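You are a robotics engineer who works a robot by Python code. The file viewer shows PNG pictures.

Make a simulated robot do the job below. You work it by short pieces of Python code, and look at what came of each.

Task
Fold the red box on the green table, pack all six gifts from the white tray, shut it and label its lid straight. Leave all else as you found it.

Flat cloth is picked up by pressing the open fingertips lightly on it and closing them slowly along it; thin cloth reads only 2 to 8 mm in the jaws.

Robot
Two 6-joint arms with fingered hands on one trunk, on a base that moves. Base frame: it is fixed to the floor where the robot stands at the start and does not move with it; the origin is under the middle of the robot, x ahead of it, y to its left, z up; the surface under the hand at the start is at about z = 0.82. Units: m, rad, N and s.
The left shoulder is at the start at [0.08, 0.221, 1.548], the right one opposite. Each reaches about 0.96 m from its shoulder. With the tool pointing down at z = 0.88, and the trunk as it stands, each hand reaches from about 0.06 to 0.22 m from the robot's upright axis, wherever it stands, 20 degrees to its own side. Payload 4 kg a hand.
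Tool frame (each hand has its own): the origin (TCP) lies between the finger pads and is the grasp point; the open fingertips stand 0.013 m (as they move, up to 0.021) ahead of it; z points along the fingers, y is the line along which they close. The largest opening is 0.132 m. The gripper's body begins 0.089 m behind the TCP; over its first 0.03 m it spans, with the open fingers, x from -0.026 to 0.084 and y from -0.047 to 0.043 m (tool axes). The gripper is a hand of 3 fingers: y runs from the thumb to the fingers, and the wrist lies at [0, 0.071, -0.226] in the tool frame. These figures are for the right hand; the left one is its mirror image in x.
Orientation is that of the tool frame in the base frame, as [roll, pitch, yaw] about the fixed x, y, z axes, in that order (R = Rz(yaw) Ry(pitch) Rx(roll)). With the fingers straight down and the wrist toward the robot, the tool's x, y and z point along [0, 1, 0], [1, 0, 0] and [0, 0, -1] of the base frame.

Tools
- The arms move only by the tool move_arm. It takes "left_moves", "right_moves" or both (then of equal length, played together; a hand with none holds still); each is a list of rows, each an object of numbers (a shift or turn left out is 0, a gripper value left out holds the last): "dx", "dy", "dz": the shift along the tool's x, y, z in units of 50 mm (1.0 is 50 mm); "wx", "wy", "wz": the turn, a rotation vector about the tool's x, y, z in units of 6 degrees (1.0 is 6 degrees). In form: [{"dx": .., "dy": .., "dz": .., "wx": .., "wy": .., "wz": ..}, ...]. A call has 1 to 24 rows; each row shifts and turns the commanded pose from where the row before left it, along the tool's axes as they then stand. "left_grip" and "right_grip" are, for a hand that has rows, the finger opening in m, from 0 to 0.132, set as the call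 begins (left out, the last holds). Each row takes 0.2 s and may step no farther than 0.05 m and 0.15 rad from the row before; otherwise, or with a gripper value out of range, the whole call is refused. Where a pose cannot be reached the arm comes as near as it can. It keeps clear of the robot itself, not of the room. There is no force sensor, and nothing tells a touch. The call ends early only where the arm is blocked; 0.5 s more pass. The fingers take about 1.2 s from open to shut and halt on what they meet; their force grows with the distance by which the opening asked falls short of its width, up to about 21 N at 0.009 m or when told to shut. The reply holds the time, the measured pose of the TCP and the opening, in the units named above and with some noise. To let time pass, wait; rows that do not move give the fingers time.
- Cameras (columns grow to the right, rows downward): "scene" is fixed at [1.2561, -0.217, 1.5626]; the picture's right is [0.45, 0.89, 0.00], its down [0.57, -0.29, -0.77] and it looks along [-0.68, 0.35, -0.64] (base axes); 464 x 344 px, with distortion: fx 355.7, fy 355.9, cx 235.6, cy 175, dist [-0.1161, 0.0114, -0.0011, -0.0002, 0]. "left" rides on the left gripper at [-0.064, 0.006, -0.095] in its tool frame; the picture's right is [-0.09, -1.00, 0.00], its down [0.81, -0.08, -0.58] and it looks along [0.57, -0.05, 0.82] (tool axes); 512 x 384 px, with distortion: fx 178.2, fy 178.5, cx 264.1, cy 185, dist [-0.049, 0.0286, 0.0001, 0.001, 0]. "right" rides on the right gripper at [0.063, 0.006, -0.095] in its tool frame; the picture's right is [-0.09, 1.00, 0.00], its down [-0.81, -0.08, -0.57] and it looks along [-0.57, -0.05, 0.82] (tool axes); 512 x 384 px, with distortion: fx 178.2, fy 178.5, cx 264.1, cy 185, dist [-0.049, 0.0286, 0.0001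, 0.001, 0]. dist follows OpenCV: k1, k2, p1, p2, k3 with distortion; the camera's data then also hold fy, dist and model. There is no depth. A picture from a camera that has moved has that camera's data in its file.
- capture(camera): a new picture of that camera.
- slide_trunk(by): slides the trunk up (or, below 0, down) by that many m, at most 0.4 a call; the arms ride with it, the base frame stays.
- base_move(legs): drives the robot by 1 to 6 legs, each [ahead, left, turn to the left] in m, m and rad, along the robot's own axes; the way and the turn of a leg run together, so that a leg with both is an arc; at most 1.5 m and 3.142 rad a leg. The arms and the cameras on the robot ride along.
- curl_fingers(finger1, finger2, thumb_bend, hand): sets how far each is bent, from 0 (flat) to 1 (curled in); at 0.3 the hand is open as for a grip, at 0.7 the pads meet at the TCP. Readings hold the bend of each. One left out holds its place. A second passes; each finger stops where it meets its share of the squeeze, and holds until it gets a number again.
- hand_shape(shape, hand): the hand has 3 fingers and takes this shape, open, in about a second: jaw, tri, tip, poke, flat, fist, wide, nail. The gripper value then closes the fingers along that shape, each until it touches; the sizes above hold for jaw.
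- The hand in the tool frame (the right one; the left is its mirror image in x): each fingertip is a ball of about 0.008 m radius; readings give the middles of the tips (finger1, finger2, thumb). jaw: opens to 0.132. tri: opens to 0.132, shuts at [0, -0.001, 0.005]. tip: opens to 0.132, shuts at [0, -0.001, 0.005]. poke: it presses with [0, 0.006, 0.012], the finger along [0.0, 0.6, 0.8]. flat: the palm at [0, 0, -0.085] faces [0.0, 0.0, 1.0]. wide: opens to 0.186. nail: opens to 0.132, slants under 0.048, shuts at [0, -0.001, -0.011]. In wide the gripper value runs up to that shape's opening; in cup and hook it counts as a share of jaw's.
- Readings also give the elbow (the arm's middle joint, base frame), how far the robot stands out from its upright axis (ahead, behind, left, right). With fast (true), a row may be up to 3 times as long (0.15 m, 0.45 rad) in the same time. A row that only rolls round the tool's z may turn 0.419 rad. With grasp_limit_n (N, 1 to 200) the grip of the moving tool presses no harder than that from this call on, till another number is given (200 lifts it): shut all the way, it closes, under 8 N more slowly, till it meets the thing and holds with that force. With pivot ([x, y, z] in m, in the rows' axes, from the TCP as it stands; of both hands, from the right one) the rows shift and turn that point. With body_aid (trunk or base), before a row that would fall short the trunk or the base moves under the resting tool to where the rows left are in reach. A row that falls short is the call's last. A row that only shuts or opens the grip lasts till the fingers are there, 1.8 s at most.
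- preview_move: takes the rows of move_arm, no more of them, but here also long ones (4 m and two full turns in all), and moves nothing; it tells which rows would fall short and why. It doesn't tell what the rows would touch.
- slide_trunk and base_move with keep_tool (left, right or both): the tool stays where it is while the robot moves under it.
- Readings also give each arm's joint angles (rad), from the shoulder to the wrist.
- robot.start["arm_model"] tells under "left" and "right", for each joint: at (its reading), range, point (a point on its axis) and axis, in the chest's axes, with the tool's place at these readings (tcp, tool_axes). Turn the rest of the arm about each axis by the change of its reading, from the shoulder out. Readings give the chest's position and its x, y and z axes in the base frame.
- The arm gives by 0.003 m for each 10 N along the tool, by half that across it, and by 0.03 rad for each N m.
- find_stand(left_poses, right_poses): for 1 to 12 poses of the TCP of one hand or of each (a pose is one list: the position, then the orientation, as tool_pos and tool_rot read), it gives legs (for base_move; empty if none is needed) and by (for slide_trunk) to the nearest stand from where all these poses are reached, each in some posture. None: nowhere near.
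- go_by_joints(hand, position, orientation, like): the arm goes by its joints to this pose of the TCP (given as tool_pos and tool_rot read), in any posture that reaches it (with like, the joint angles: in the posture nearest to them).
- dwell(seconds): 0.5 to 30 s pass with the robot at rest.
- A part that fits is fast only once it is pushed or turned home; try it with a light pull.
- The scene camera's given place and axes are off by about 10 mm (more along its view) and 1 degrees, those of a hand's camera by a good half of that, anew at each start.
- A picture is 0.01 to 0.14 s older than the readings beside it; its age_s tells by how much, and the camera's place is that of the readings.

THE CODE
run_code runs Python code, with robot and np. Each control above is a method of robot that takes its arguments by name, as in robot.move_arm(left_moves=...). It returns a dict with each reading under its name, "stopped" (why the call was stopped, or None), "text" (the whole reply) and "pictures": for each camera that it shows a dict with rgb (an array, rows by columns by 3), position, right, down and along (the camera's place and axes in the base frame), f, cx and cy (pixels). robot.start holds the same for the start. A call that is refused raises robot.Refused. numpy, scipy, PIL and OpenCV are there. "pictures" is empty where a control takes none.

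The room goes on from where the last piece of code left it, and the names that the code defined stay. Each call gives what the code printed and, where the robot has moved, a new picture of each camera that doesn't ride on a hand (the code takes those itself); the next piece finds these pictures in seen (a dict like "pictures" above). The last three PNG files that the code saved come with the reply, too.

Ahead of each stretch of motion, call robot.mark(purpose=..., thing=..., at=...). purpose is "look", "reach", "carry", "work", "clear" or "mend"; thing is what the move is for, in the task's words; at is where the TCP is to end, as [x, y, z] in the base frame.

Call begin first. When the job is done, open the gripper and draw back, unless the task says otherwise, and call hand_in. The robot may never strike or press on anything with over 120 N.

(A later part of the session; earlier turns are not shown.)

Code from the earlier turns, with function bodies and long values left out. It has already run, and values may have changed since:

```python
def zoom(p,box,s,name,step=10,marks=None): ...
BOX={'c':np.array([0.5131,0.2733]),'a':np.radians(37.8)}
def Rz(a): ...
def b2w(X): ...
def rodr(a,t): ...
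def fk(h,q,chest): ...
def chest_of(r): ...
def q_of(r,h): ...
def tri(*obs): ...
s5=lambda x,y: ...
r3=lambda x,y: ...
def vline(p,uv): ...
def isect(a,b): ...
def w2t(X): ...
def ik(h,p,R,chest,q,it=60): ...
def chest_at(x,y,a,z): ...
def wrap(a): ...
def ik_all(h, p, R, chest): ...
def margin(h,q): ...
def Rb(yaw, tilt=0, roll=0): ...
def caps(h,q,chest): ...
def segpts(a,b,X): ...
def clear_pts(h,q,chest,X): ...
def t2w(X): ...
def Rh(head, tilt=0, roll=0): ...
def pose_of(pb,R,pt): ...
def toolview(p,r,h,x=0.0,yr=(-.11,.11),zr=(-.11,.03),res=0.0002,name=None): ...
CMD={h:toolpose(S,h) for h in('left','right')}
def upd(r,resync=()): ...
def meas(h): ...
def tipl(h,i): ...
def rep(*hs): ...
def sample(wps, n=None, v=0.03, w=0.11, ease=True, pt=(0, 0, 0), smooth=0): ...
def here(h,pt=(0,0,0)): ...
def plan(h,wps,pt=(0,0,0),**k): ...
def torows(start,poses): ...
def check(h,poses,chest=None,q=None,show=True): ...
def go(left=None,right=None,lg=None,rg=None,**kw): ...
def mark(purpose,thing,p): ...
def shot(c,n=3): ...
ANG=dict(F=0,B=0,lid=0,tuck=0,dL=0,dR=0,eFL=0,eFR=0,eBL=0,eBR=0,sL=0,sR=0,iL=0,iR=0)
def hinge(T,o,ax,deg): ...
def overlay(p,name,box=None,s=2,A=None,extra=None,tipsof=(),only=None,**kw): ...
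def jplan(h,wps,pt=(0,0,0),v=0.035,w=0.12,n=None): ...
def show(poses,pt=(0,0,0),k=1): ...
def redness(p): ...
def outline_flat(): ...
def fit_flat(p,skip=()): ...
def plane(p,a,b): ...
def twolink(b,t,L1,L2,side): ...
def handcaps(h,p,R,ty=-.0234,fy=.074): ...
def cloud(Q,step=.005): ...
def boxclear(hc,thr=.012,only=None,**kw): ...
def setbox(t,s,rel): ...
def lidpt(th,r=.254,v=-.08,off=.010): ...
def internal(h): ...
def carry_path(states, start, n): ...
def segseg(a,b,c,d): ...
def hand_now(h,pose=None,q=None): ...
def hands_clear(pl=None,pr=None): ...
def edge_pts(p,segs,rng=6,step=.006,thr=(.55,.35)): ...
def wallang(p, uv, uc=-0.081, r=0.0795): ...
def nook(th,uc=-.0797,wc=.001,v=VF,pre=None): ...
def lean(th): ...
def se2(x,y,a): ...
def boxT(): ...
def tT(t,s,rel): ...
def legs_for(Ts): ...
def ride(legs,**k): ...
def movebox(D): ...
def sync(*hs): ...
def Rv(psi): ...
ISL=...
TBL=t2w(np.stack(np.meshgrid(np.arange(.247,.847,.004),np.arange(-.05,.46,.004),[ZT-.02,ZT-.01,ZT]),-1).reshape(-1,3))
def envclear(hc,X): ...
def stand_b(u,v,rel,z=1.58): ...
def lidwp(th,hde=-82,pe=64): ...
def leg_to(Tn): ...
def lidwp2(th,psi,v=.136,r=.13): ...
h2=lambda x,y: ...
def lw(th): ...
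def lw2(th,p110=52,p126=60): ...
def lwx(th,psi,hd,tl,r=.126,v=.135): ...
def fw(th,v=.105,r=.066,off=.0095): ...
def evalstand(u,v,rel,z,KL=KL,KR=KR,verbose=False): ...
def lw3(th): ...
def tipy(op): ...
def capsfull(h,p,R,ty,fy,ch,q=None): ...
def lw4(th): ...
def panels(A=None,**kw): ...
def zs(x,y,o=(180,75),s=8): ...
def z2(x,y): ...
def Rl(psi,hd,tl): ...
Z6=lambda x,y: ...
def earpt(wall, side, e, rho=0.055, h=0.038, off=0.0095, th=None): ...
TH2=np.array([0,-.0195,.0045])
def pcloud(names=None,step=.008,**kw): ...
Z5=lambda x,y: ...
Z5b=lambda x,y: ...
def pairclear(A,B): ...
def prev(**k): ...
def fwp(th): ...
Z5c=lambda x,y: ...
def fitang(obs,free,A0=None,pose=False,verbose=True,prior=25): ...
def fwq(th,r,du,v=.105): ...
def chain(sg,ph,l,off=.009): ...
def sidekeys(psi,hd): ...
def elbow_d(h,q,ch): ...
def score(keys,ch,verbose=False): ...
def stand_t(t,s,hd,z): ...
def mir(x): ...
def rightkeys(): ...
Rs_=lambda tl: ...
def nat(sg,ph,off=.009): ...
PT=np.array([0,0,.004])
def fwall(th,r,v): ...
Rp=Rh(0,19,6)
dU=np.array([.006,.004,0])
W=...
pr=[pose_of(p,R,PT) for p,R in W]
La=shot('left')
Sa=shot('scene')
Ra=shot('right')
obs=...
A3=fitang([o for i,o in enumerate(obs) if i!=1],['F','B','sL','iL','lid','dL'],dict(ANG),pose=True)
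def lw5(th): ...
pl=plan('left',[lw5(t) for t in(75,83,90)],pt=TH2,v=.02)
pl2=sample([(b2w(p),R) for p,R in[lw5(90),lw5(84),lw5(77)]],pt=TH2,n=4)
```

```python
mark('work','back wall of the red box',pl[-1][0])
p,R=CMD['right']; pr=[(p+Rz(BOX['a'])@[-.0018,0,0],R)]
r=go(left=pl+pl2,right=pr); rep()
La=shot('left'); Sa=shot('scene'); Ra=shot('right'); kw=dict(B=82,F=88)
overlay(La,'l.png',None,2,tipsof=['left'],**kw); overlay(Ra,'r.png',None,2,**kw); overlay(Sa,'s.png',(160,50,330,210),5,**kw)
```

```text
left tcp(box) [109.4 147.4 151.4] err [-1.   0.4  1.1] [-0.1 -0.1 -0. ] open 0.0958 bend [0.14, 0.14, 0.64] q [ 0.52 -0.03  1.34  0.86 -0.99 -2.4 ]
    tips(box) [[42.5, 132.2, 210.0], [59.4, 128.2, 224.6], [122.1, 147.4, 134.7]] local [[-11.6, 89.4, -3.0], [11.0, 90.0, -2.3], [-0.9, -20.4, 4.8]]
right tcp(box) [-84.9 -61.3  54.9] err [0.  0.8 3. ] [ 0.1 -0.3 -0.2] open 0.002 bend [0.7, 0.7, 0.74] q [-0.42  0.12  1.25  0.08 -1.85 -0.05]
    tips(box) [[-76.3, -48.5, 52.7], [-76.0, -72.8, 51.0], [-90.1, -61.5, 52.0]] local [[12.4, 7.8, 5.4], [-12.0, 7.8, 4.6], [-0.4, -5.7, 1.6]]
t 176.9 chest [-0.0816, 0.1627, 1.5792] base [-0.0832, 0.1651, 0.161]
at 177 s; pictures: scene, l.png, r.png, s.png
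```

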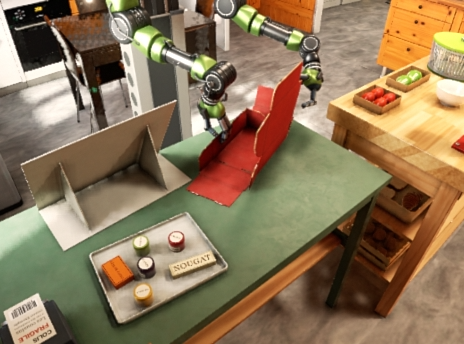

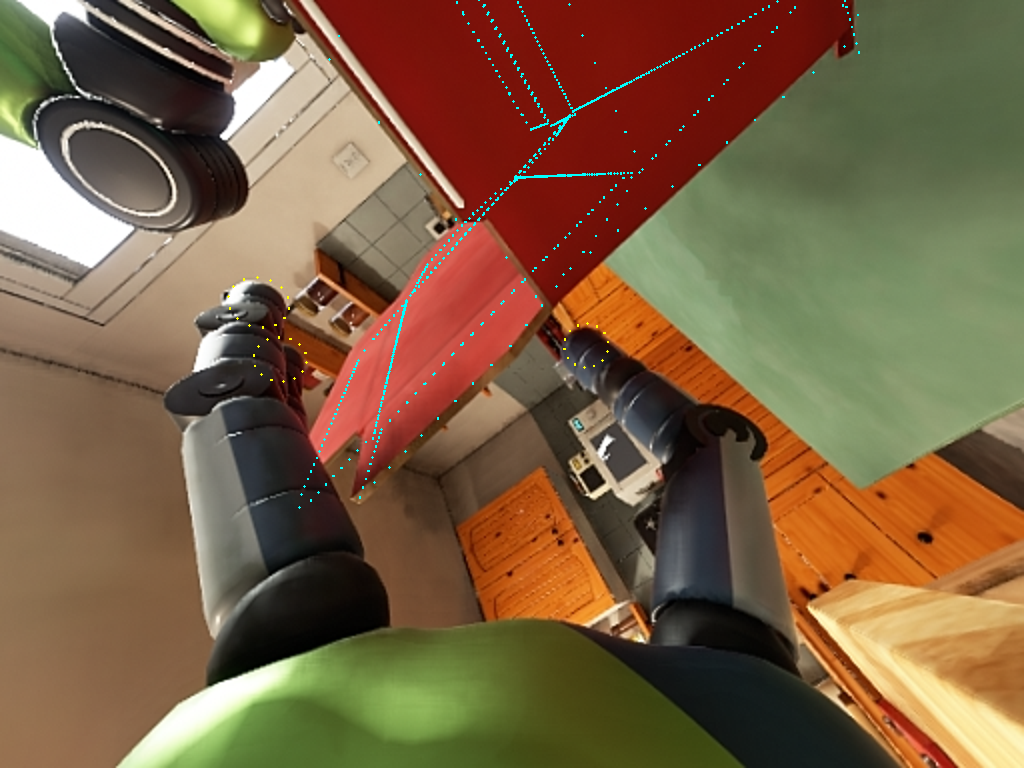

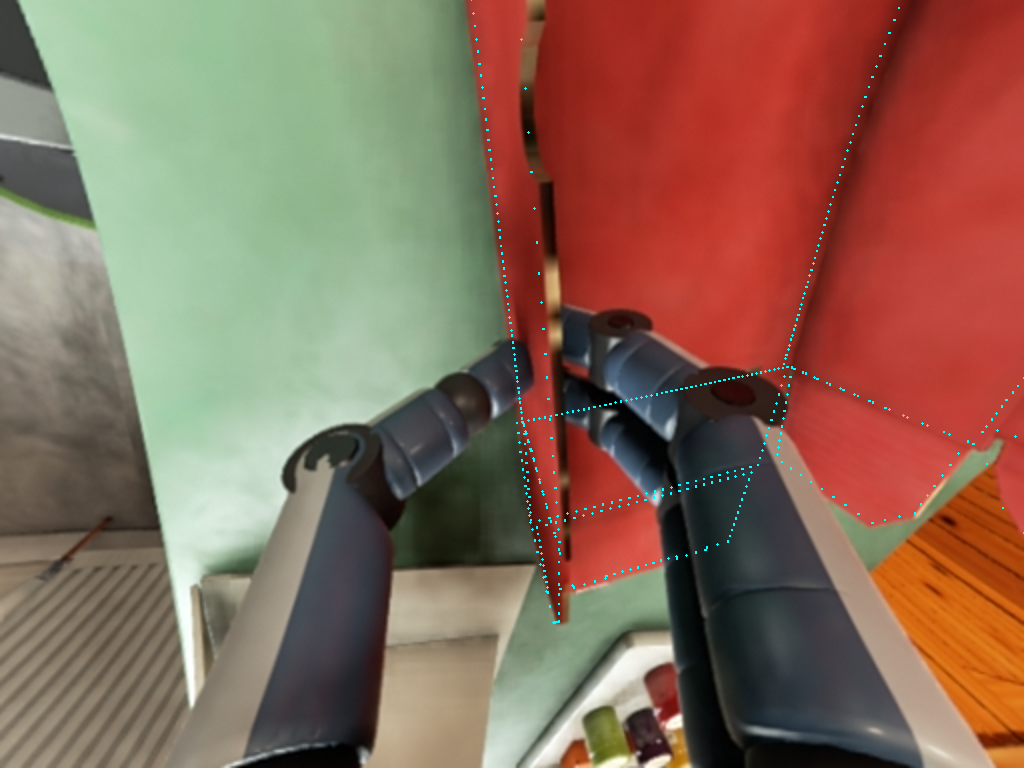

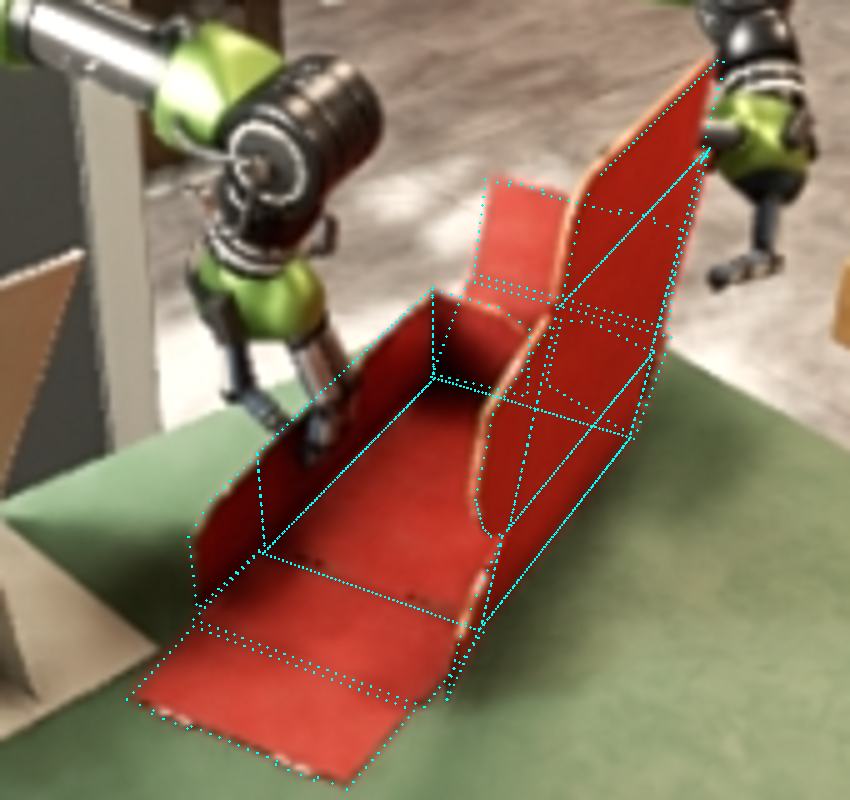

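```python
ANG.update(B=82.5,F=88.5,lid=1.5)
def sidept(sg,r,off=.009): a=np.radians(sg); return np.array([.1245+r*np.cos(a)+off*np.sin(a),.0009+r*np.sin(a)-off*np.cos(a)])
W=[((.125,.19,.13),Rl(36,-97,77)),((.10,.235,.105),Rl(24,-94,79)),((.04,.24,.07),Rl(8,-91,81)),((0,.215,.052),Rh(-90,82)),((0,*sidept(42,.078)),Rh(-90,82))]
pl1=plan('left',W,pt=TH2,v=.03,smooth=1)
S2=[(42,.078,82),(52,.076,82),(63,.073,82),(75,.07,77),(86.5,.068,70)]
pl2=sample([(b2w((0,*sidept(sg,r))),Rh(-90,tl)) for sg,r,tl in S2],pt=TH2,v=.014)
check('left',pl1+pl2); prev(left=pl1+pl2); hands_clear(pl1+pl2); show(pl1+pl2,TH2)
XA=pcloud(None,.006)
print([envclear(handcaps('left',p,R,-.0195,.09),XA) for p,R in pl1]); print([envclear(hand_now('left',x),TBL)[0] for x in pl1[-4:]],[envclear(hand_now('left',x),ISL)[0] for x in pl1[:8]])
for sg,r_,tl in S2:
    p,R=pose_of((0,*sidept(sg,r_)),Rh(-90,tl),TH2); print(sg,boxclear(handcaps('left',p,R,-.0195,.09),sL=max(sg,44.5),iL=40))
```

```text
left 17 rows: ik err 0.0000 margin 0.57 max step 0.12 stand clear 0.430 (row 16) min|q6| 1.02 end q [ 0.45 -0.13  1.35  0.55 -1.28 -1.76]
every row is in reach
left 
hands clear (0.112, 16, 'f1b', 'cam')
[[124, 162, 133], [123, 182, 129], [116, 204, 122], [105, 222, 111], [89, 233, 99], [70, 238, 87], [49, 237, 76], [28, 231, 65], [10, 218, 56], [2, 202, 50], [0, 188, 46], [0, 184, 50], [0, 176, 57], [0, 164, 62], [0, 152, 66], [0, 143, 67], [0, 138, 68]]
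[(0.0, 'f0a'), (0.008, 'f0b'), (0.014, 'f0b'), (0.022, 'f0b'), (0.034, 'f0b'), (0.042, 'th2'), (0.039, 'f1b'), (0.029, 'f0b'), (0.017, 'f1b'), (0.006, 'f0b'), (-0.003, 'f0b')]
[0.033, 0.022, 0.016, 0.012] [0.063, 0.059, 0.049, 0.051, 0.066, 0.087, 0.101, 0.115]
42 [('th2', 'sL', 4), ('th2', 'iL', 8), ('f0b', 'iL', -2), ('f1b', 'iL', -2)]
52 [('th2', 'sL', 0), ('th2', 'iL', 6), ('f0b', 'iL', 2), ('f1b', 'iL', 2)]
63 [('th2', 'sL', 0), ('th2', 'iL', 8), ('f0b', 'iL', 9), ('f1b', 'iL', 9)]
75 [('th2', 'eBL', 10), ('th2', 'sL', 0), ('th2', 'iL', 10)]
86.5 [('th2', 'eFL', 5), ('th2', 'eBL', 4), ('th2', 'sL', 0), ('th2', 'iL', 12)]
at 177 s; pictures: scene
```

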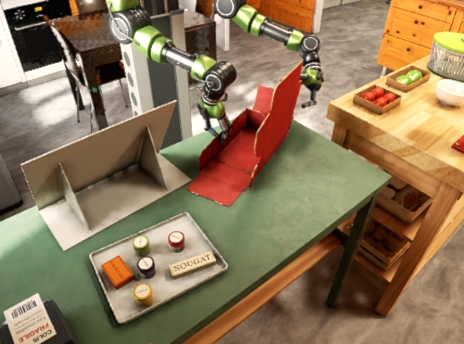

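```python
W=[((.113,.175,.133),Rl(42,-97,77)),((.098,.228,.112),Rl(28,-94,79)),((.04,.24,.078),Rl(8,-91,82)),((0,.217,.06),Rh(-90,83)),((0,.195,.057),Rh(-90,83))]
pl1=plan('left',W,pt=TH2,v=.03,smooth=1)
W2=[((0,.195,.057),83),((0,*sidept(54,.081)),83),((0,*sidept(64,.076)),82),((0,*sidept(75,.071)),77),((0,*sidept(86.5,.068)),70)]
pl2=sample([(b2w(p),Rh(-90,tl)) for p,tl in W2],pt=TH2,v=.014)
check('left',pl1+pl2); prev(left=pl1+pl2)
print([envclear(handcaps('left',p,R,-.0195,.09),XA) for p,R in pl1])
mark('reach','left side wall of the red box',pl1[-1][0])
r=go(left=pl1); rep('left')
La=shot('left'); overlay(La,'l0.png',None,2,tipsof=['left'])
```

```text
left 17 rows: ik err 0.0000 margin 0.49 max step 0.12 stand clear 0.430 (row 16) min|q6| 1.00 end q [ 0.45 -0.13  1.35  0.55 -1.28 -1.76]
every row is in reach
left 
[(0.008, 'f0a'), (0.019, 'th2'), (0.021, 'th2'), (0.027, 'th2'), (0.033, 'th2'), (0.038, 'th2'), (0.041, 'th2'), (0.039, 'th2'), (0.029, 'f0b'), (0.016, 'th2'), (0.003, 'th2')]
left tcp(box) [  0.3 197.3  77.5] err [0.3 0.2 0.6] [-0.1  0.  -0.1] open 0.0958 bend [0.14, 0.14, 0.64] q [ 0.74 -0.01  1.04  0.73 -1.37 -2.15]
    tips(box) [[-11.3, 189.5, 166.6], [11.3, 188.6, 167.1], [-0.6, 195.0, 56.7]] local [[-11.6, 89.4, -3.0], [11.0, 90.0, -2.3], [-0.9, -20.4, 4.8]]
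t 179.7 chest [-0.0824, 0.1621, 1.5795] base [-0.0832, 0.1651, 0.161]
at 180 s; pictures: scene, l0.png
```

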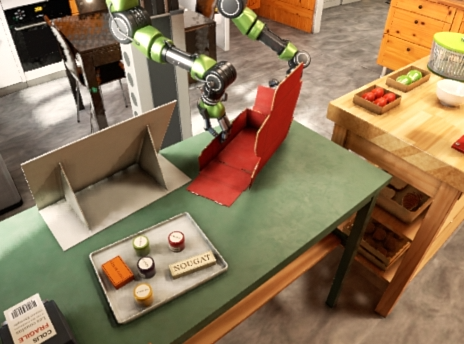

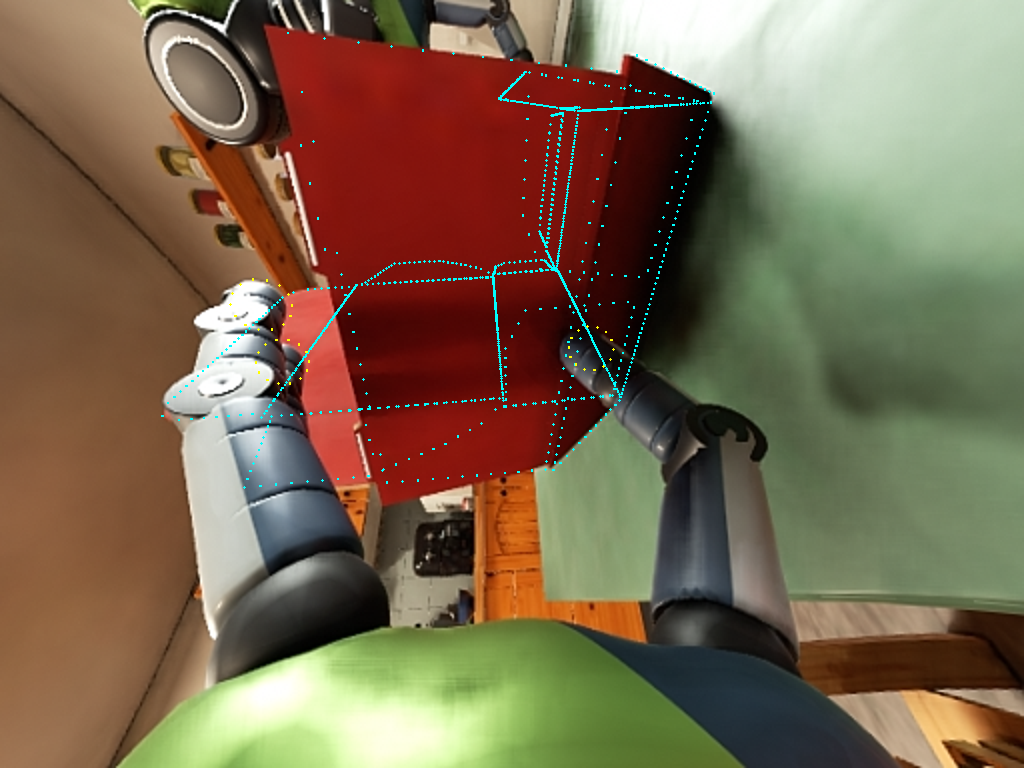

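```python
mark('work','left side wall of the red box',pl2[-1][0])
r=go(left=pl2); rep()
La=shot('left'); Sa=shot('scene'); kw=dict(sL=86.5,iL=40,eFL=88,eBL=87)
overlay(La,'l.png',None,2,tipsof=['left'],**kw); overlay(Sa,'s.png',(200,50,320,170),7,**kw)
```

```text
left tcp(box) [  0.1 136.2  88.1] err [0.1 1.  0. ] [-0.2 -0.   0.2] open 0.0955 bend [0.14, 0.14, 0.64] q [ 0.45 -0.14  1.37  0.55 -1.28 -1.76]
    tips(box) [[-11.4, 108.7, 173.2], [11.2, 107.9, 173.6], [0.1, 139.1, 68.7]] local [[-11.6, 89.4, -3.0], [11.0, 90.0, -2.3], [0.0, -19.3, 3.8]]
right tcp(box) [-85.2 -61.4  55.3] err [-0.2  0.8  3.4] [ 0.1 -0.3 -0.2] open 0.0005 bend [0.7, 0.71, 0.72] q [-0.42  0.13  1.25  0.08 -1.85 -0.05]
    tips(box) [[-77.2, -48.5, 53.8], [-76.7, -72.8, 52.1], [-91.3, -61.3, 50.4]] local [[12.5, 7.3, 4.6], [-11.8, 7.6, 3.9], [-0.3, -7.1, 3.3]]
t 181.4 chest [-0.0829, 0.162, 1.5795] base [-0.0832, 0.1651, 0.161]
at 181 s; pictures: scene, l.png, s.png
```

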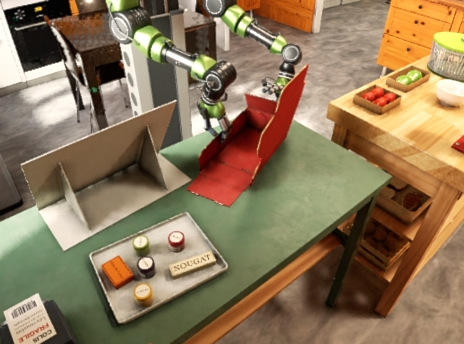

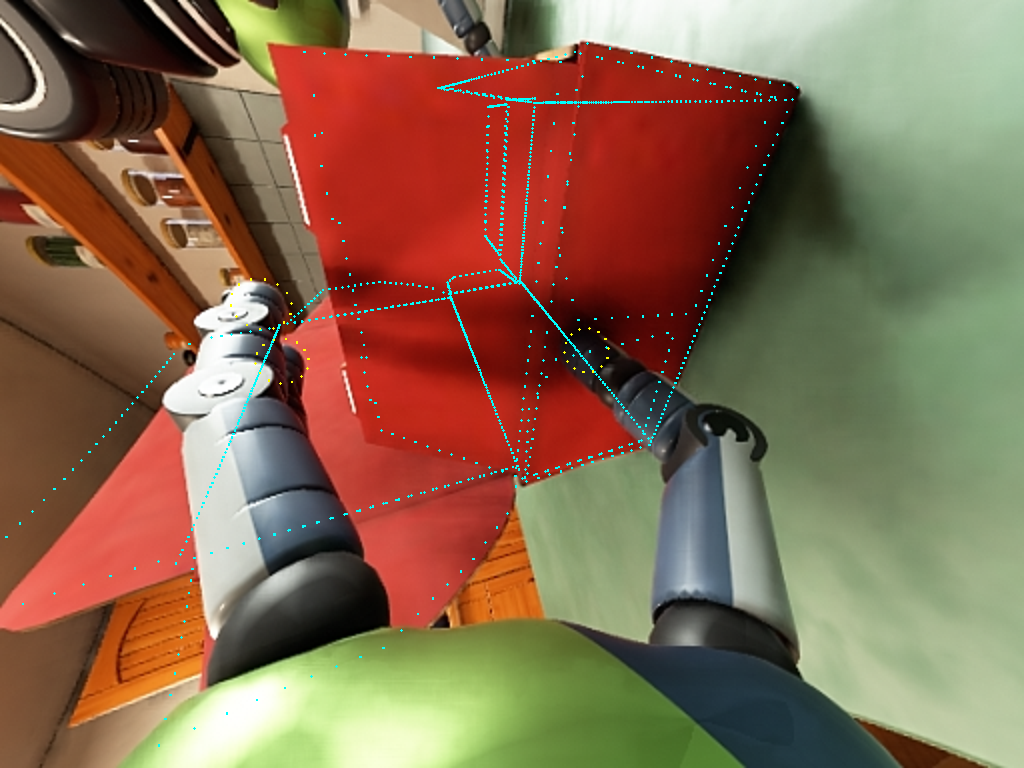

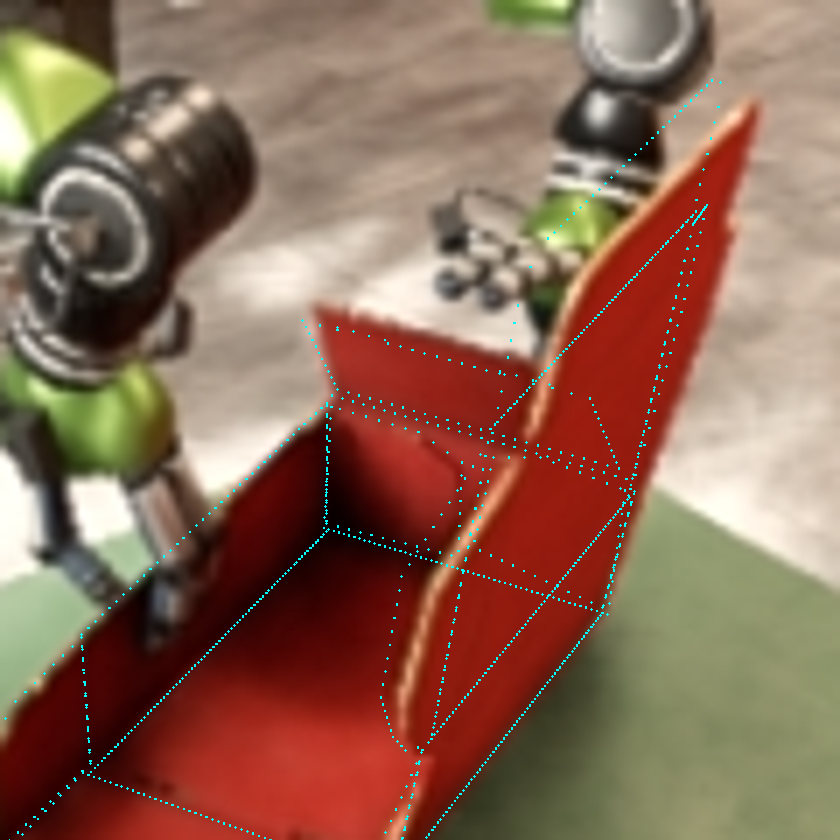

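```python
Z7=lambda x,y:zs(x,y,(200,50),7)
obs=[(La,'sL',0,z2(799,92)),(La,'sL',1,z2(583,43)),(La,'sL',2,z2(523,484)),(La,'iL',1,z2(271,45)),(La,'iL',10,z2(366,441)),(La,'dL',5,z2(72,725)),(La,'iL',7,z2(343,365)),(La,'iL',4,z2(308,222)),(Sa,'tuck',5,Z7(757,100)),(Sa,'iL',1,Z7(313,308)),(Sa,'base',3,Z7(326,528)),(Sa,'base',0,Z7(90,772))]
A3=fitang(obs,['B','sL','iL','lid','dL'],dict(ANG,sL=86,iL=36),pose=True); ANG.update(A3); ANG.update(eFL=88,eBL=87); rep('left')
overlay(La,'l.png',None,2,tipsof=['left'])
for B in(78,80,82): print(B,np.round(panels(B=B)['eBL'][4]*1000,1))
```

```text
{'B': (96.3, 4.5), 'sL': (88.4, 1.0), 'iL': (33.7, 1.8), 'lid': (-20.9, 5.9), 'dL': (32.5, 1.6)} pose [0.4 4.  0. ] 
 res [2.4 2.2 1.2 0.2 0.9 0.9 1.5 1.1 0.8 1.1 1.5 0.7] cam [ 0.   0.6  3.4 -0.  -0.6  0. ]
box t,s,rel [0.4383 0.2036] 21.24
left tcp(box) [ -0.2 132.1  88.1] err [0.1 1.  0. ] [-0.2 -0.   0.2] open 0.0955 bend [0.14, 0.14, 0.64] q [ 0.45 -0.14  1.37  0.55 -1.28 -1.76]
    tips(box) [[-11.7, 104.7, 173.2], [10.9, 103.9, 173.6], [-0.2, 135.1, 68.7]] local [[-11.6, 89.4, -3.0], [11.0, 90.0, -2.3], [0.0, -19.3, 3.8]]
t 181.4 chest [-0.0829, 0.162, 1.5795] base [-0.0832, 0.1651, 0.161]
78 [ 44.8 124.8  85.3]
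80 [ 41.9 124.8  84. ]
82 [ 39.  124.8  82.5]
at 181 s; pictures: l.png
```

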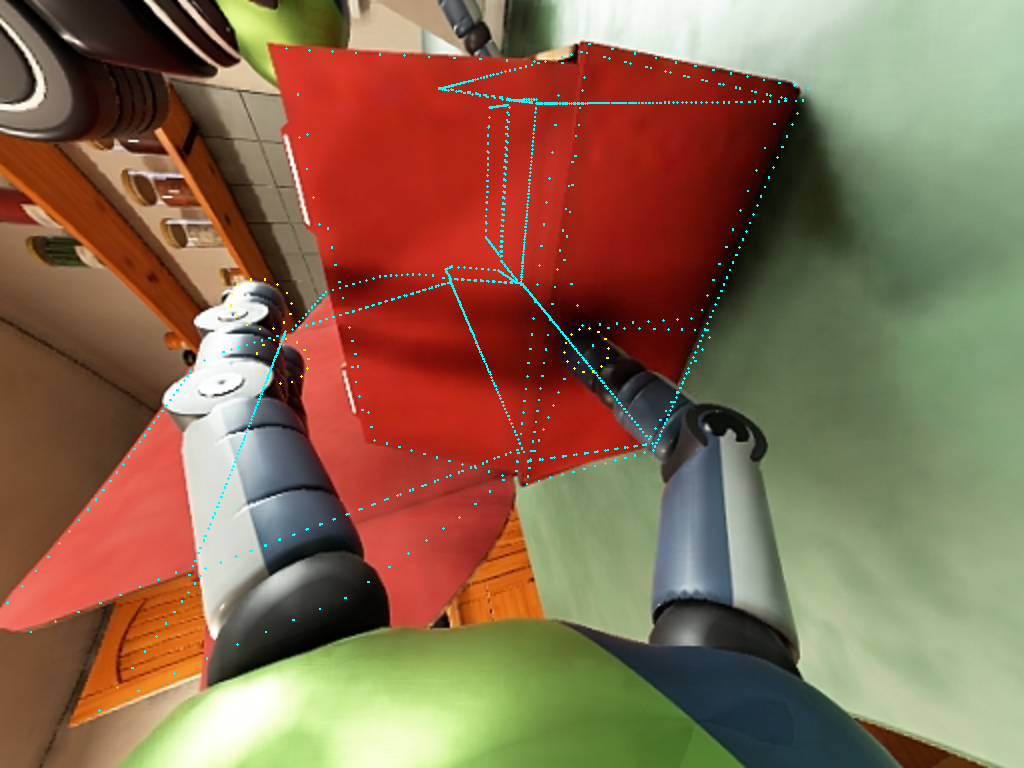

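```python
ANG.update(B=80,lid=1.5,dL=11)
obs=[o for o in obs if o[1]!='dL']+[(La,'dL',6,z2(72,725))]
A3=fitang(obs,['B','sL','iL','dL'],dict(ANG),pose=True); ANG.update(A3); rep('left')
from scipy.optimize import brentq
def rollpose(ph,l,d,sg=87.):
    F=chain(sg,ph,l); wt=brentq(lambda r:np.linalg.norm(sidept(sg,r)-F)-d,-.05,F[1]-.002); T=sidept(sg,wt); e=F-T
    return T,np.degrees(np.arctan2(e[1],-e[0]))
RP=[(33,.052),(48,.0505),(63,.0485),(78,.0465),(92,.0445),(104,.043),(113,.042)]
for ph,l in RP: T,tl=rollpose(ph,l,.072); print(ph,np.round(T*1000,1),round(tl,1))
```

```text
{'B': (79.3, 0.4), 'sL': (88.0, 1.0), 'iL': (33.7, 1.8), 'dL': (11.0, 25.0)} pose [-0.5 -0.6 -0.2] 
 res [ 2.   1.6  0.9  0.1  0.9  1.6  1.2  1.1  1.2  1.2  0.2 17.1] cam [ 0.3  0.4  3.1 -0.3 -0.4 -1. ]
box t,s,rel [0.4381 0.2028] 21.08
left tcp(box) [ -0.  132.8  88.1] err [0.1 1.  0. ] [-0.2 -0.   0.2] open 0.0955 bend [0.14, 0.14, 0.64] q [ 0.45 -0.14  1.37  0.55 -1.28 -1.76]
    tips(box) [[-11.5, 105.3, 173.2], [11.1, 104.5, 173.6], [-0.1, 135.7, 68.7]] local [[-11.6, 89.4, -3.0], [11.0, 90.0, -2.3], [0.0, -19.3, 3.8]]
t 181.4 chest [-0.0829, 0.162, 1.5795] base [-0.0832, 0.1651, 0.161]
33 [137.1  69.8] 67.1
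48 [137.1  68.5] 56.4
63 [136.9  64.9] 47.6
78 [136.5  58.7] 41.4
92 [136.1  49.5] 39.2
104 [135.5  39.2] 39.8
113 [135.1  30.5] 41.7
at 181 s; pictures: none, as the robot has not moved
```

```python
mark('work','left inner wall of the red box',b2w([0,.12,.05]))
r=upd(robot.curl_fingers(finger1=.435,finger2=.435,hand='left')); rep('left')
W=[((0,*rollpose(ph,l,.072)[0]),Rh(-90,rollpose(ph,l,.072)[1])) for ph,l in RP]
pl=plan('left',W[:5],pt=TH2,v=.012,w=.09); show(pl,TH2); check('left',pl); prev(left=pl); hands_clear(pl)
r=go(left=pl); rep()
La=shot('left'); Sa=shot('scene'); kw=dict(sL=87,iL=92)
overlay(La,'l.png',None,2,tipsof=['left'],**kw); overlay(Sa,'s.png',(200,50,320,170),7,**kw)
```

```text
left tcp(box) [  0.2 132.7  88.2] err [0.3 0.9 0.1] [-0.2 -0.   0.2] open 0.0655 bend [0.38, 0.38, 0.64] q [ 0.45 -0.14  1.36  0.55 -1.28 -1.76]
    tips(box) [[-11.7, 106.3, 142.4], [12.3, 106.9, 142.9], [0.2, 135.7, 68.8]] local [[-12.0, 59.9, 6.5], [12.0, 60.2, 5.9], [0.0, -19.3, 3.8]]
t 182.8 chest [-0.0827, 0.1621, 1.5795] base [-0.0832, 0.1651, 0.161]
[[0, 136, 69], [0, 137, 69], [0, 137, 69], [0, 137, 67], [0, 137, 65], [0, 137, 61], [0, 136, 55], [0, 136, 49]]
left 8 rows: ik err 0.0000 margin 0.61 max step 0.09 stand clear 0.374 (row 7) min|q6| 1.29 end q [ 0.1  -0.14  1.52 -0.01 -1.39 -1.23]
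every row is in reach
left 
hands clear (0.108, 5, 'f1b', 'cam')
left tcp(box) [  1.2 122.8  66.9] err [ 1.2 -1.   1.6] [-0.4 -0.2 -0.1] open 0.0574 bend [0.43, 0.43, 0.64] q [ 0.1  -0.15  1.54 -0.01 -1.4  -1.23]
    tips(box) [[-10.9, 79.3, 96.2], [12.5, 78.1, 96.2], [0.6, 136.5, 51.2]] local [[-11.9, 52.2, 5.1], [11.5, 53.1, 5.9], [-0.6, -20.6, 3.4]]
right tcp(box) [-85.  -64.9  55.3] err [-0.3  0.8  3.4] [ 0.1 -0.3 -0.2] open 0.0005 bend [0.7, 0.71, 0.72] q [-0.42  0.13  1.25  0.08 -1.85 -0.05]
    tips(box) [[-77.0, -52.1, 53.8], [-76.4, -76.3, 52.1], [-91.1, -64.8, 50.4]] local [[12.5, 7.3, 4.6], [-11.8, 7.6, 3.9], [-0.3, -7.1, 3.3]]
t 185.1 chest [-0.0822, 0.1627, 1.5787] base [-0.0832, 0.1651, 0.161]
at 185 s; pictures: scene, l.png, s.png
```

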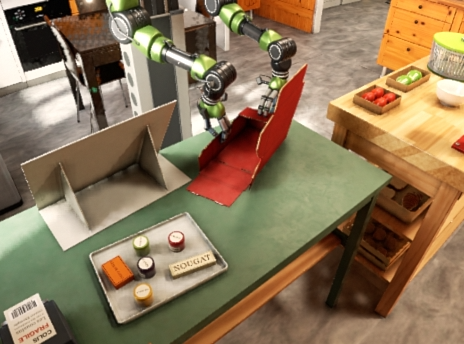

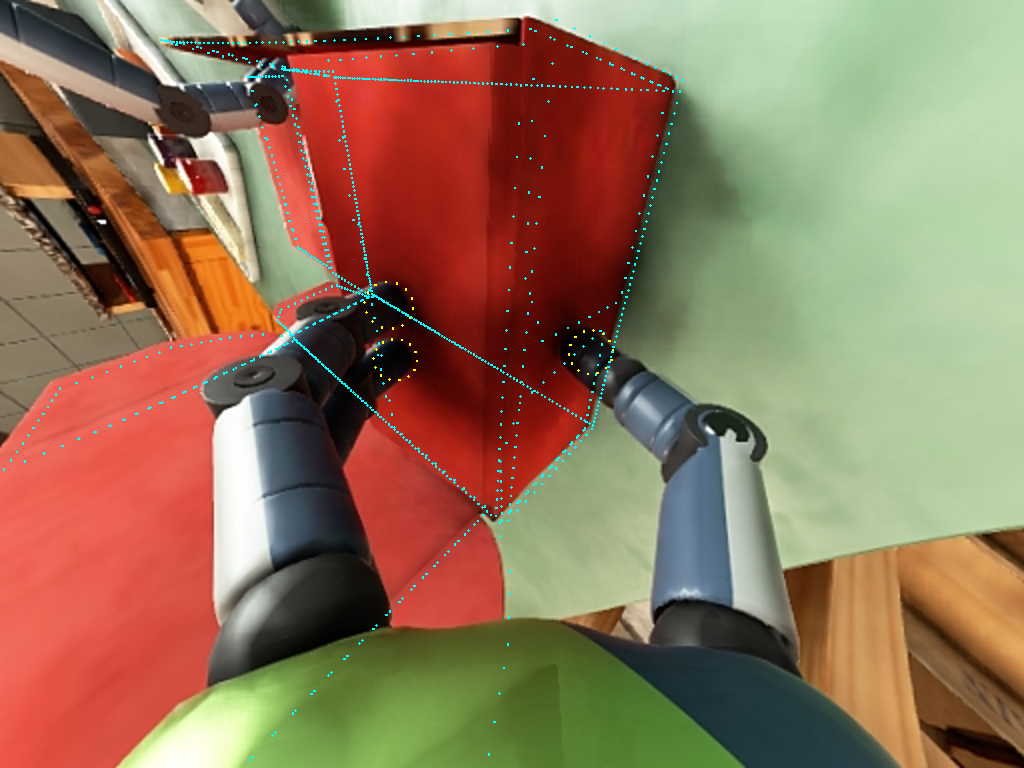

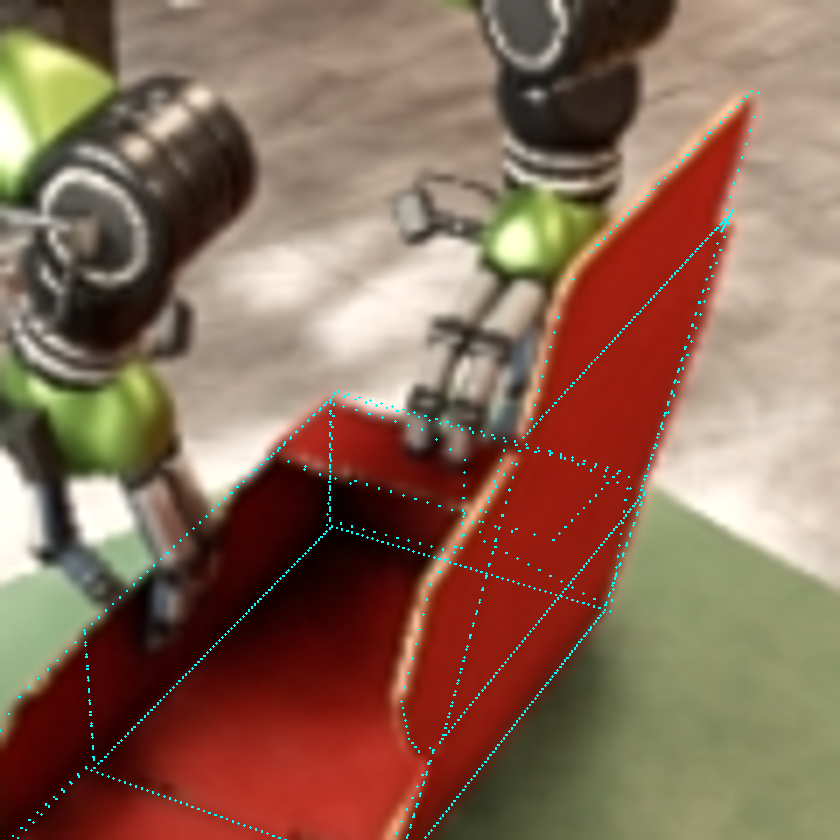

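```python
obs=[(La,'sL',0,z2(676,82)),(La,'sL',1,z2(527,19)),(La,'sL',2,z2(497,520)),(La,'sL',3,z2(591,428)),(La,'iL',3,z2(307,140)),(La,'iL',4,z2(325,228)),(La,'iL',0,z2(491,45)),(Sa,'tuck',5,Z7(752,94)),(Sa,'iL',1,Z7(277,455))]
A3=fitang(obs,['B','sL','iL'],dict(ANG,sL=90,iL=90))
Sb=shot('scene',8); q=dict(Sb); q['rgb']=(255*(Sb['rgb']/255.)**.55).astype(np.uint8)
overlay(q,'s.png',(230,95,290,145),14,A=A3,only=('eFL','eBL')); zoom(q,(230,95,290,145),14,'s2.png'); overlay(La,'l.png',None,2,A=A3)
```

```text
{'B': (80.3, 0.4), 'sL': (89.8, 0.7), 'iL': (85.3, 0.9)} pose [ 0.1 -0.   0. ] 
 res [0.4 0.8 0.4 1.8 0.2 2.3 1.2 0.4 1.2] cam [ 0.5 -0.9  3.2  2.   0.4 -1.3]
at 185 s; pictures: s.png, s2.png, l.png
```

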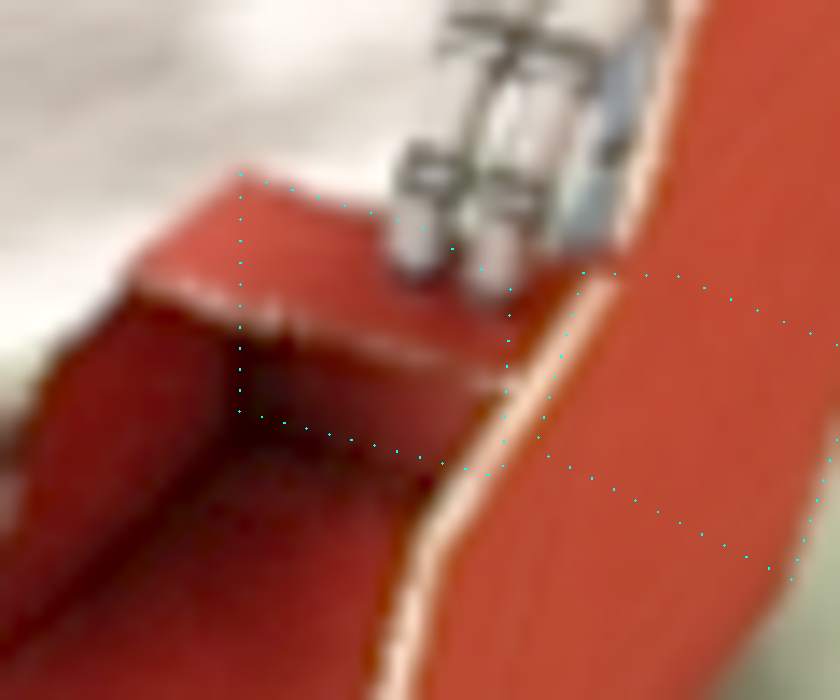

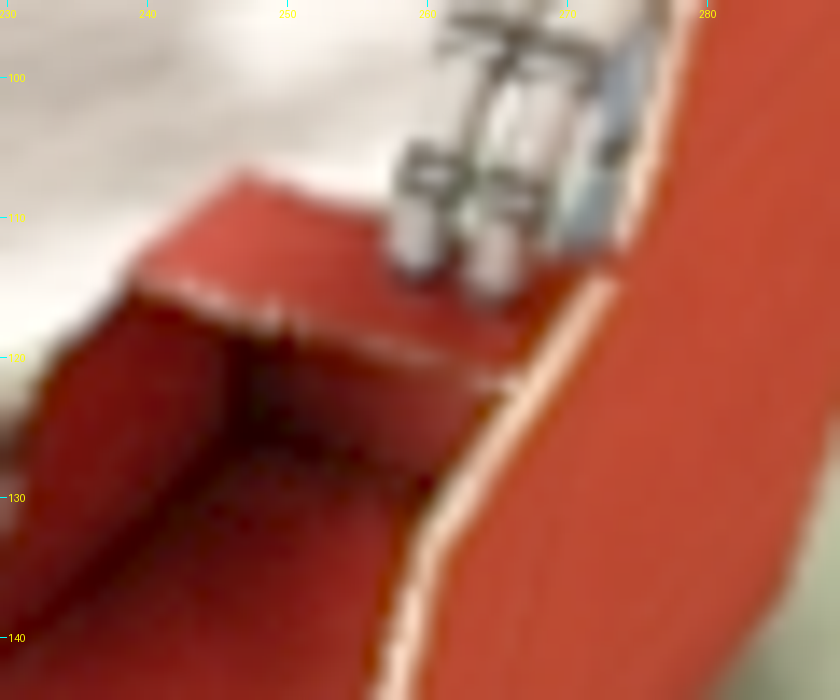

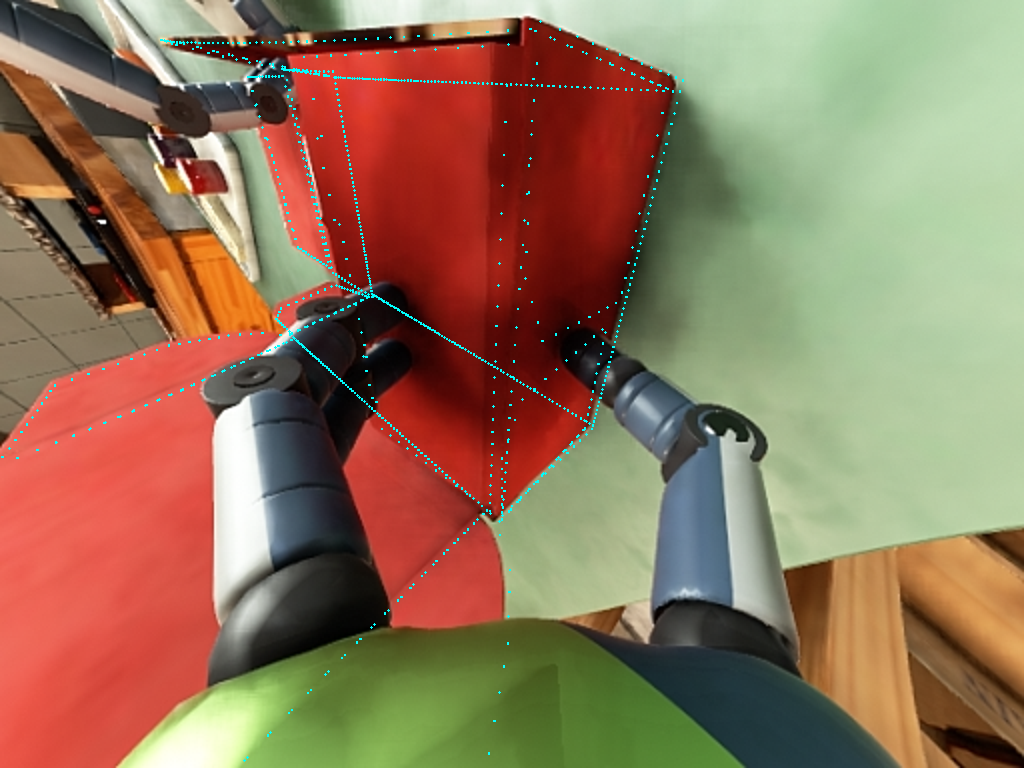

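```python
W=[((0,*(rollpose(ph,l,.072)[0]+[.001,0])),Rh(-90,rollpose(ph,l,.072)[1])) for ph,l in((104,.0435),(114,.044))]
pl=plan('left',W,pt=TH2,v=.007,w=.09); show(pl,TH2); prev(left=pl)
r=go(left=pl); rep()
La=shot('left'); Sa=shot('scene'); kw=dict(sL=88,iL=112,B=82)
overlay(La,'l.png',None,2,tipsof=['left'],**kw); overlay(Sa,'s.png',(200,50,320,170),7,**kw)
```

```text
[[0, 136, 47], [0, 136, 43], [0, 136, 38], [0, 136, 33], [0, 136, 31]]
every row is in reach
left 
left tcp(box) [  0.4 124.9  49.5] err [0.4 1.  2.5] [-0.1 -0.2  0. ] open 0.0574 bend [0.43, 0.43, 0.64] q [ 0.1  -0.14  1.48 -0.   -1.34 -1.24]
    tips(box) [[-11.5, 81.4, 78.8], [11.9, 80.2, 78.9], [-0.1, 138.6, 33.7]] local [[-11.9, 52.2, 5.1], [11.5, 53.1, 5.9], [-0.6, -20.6, 3.4]]
right tcp(box) [-84.9 -64.9  55.1] err [-0.2  0.9  3.2] [ 0.1 -0.3 -0.2] open 0.0015 bend [0.71, 0.71, 0.73] q [-0.42  0.13  1.25  0.08 -1.85 -0.05]
    tips(box) [[-77.0, -52.0, 53.6], [-76.4, -76.2, 51.9], [-91.0, -64.8, 50.2]] local [[12.5, 7.3, 4.6], [-11.8, 7.6, 3.9], [-0.3, -7.1, 3.3]]
t 186.6 chest [-0.082, 0.1629, 1.5787] base [-0.0832, 0.1651, 0.161]
at 187 s; pictures: scene, l.png, s.png
```

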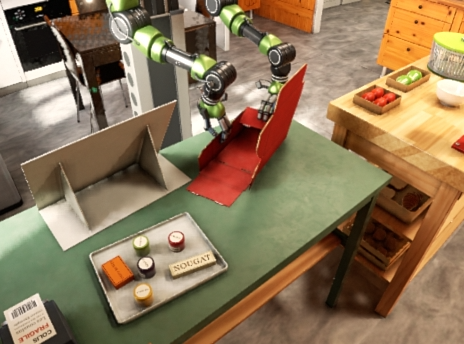

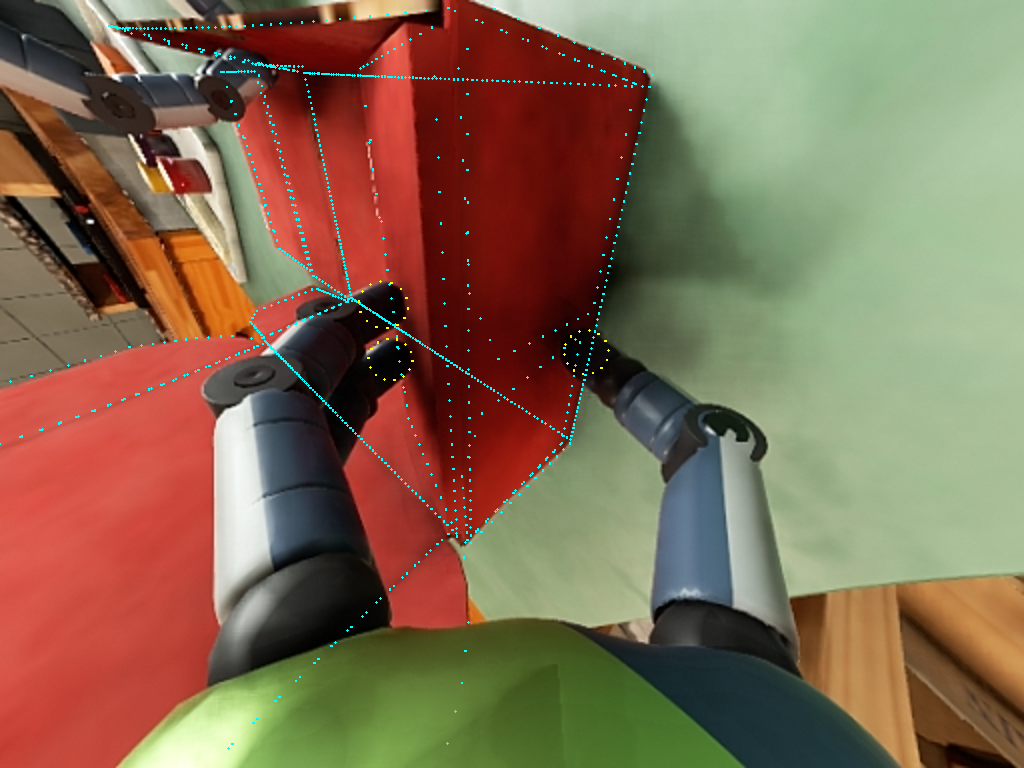

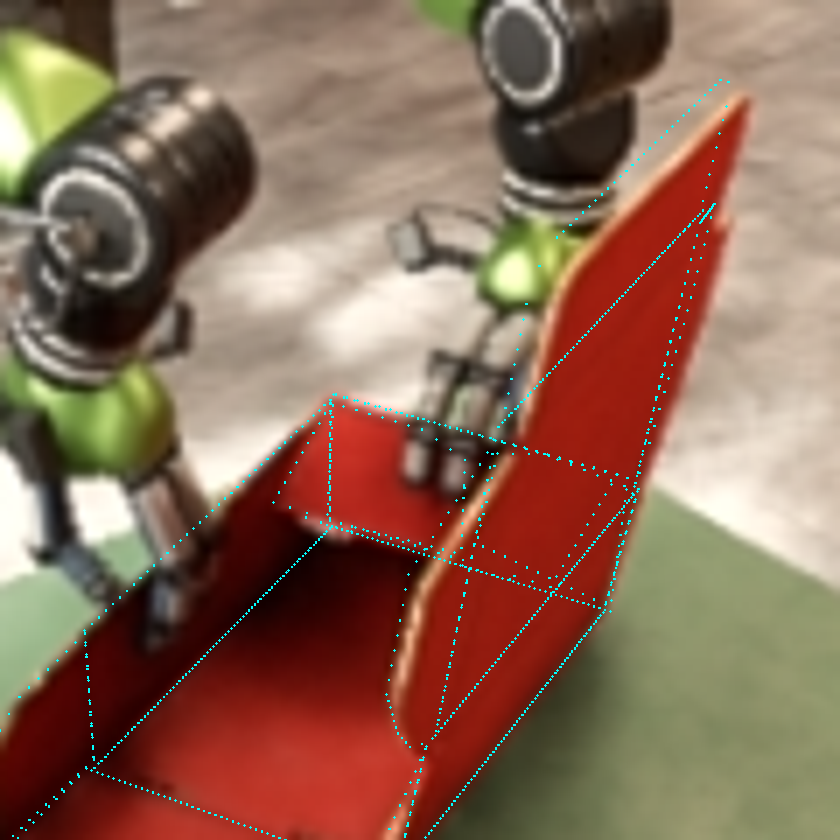

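```python
r=upd(robot.curl_fingers(finger1=.62,finger2=.62,hand='left')); rep()
La=shot('left'); Sa=shot('scene'); kw=dict(sL=88,iL=140,B=82)
overlay(La,'l.png',None,2,tipsof=['left'],**kw); overlay(Sa,'s.png',(200,50,320,170),7,**kw)
```

```text
left tcp(box) [ -1.2 123.5  50.1] err [-1.2 -0.4  3.1] [-0.2 -0.3 -0.1] open 0.05 bend [0.48, 0.48, 0.64] q [ 0.1  -0.14  1.48 -0.   -1.34 -1.23]
    tips(box) [[-13.5, 86.5, 74.3], [11.2, 84.7, 73.8], [-1.7, 137.2, 34.3]] local [[-12.1, 44.0, 5.0], [12.6, 44.9, 6.6], [-0.6, -20.6, 3.4]]
right tcp(box) [-85.2 -65.   55.1] err [-0.5  0.7  3.2] [ 0.2 -0.3 -0.1] open 0.0015 bend [0.71, 0.71, 0.73] q [-0.42  0.13  1.25  0.08 -1.85 -0.05]
    tips(box) [[-77.3, -52.1, 53.6], [-76.7, -76.3, 51.8], [-91.4, -64.9, 50.2]] local [[12.5, 7.3, 4.6], [-11.8, 7.6, 3.9], [-0.3, -7.1, 3.3]]
t 187.5 chest [-0.0821, 0.1622, 1.5787] base [-0.0832, 0.1651, 0.161]
at 188 s; pictures: scene, l.png, s.png
```

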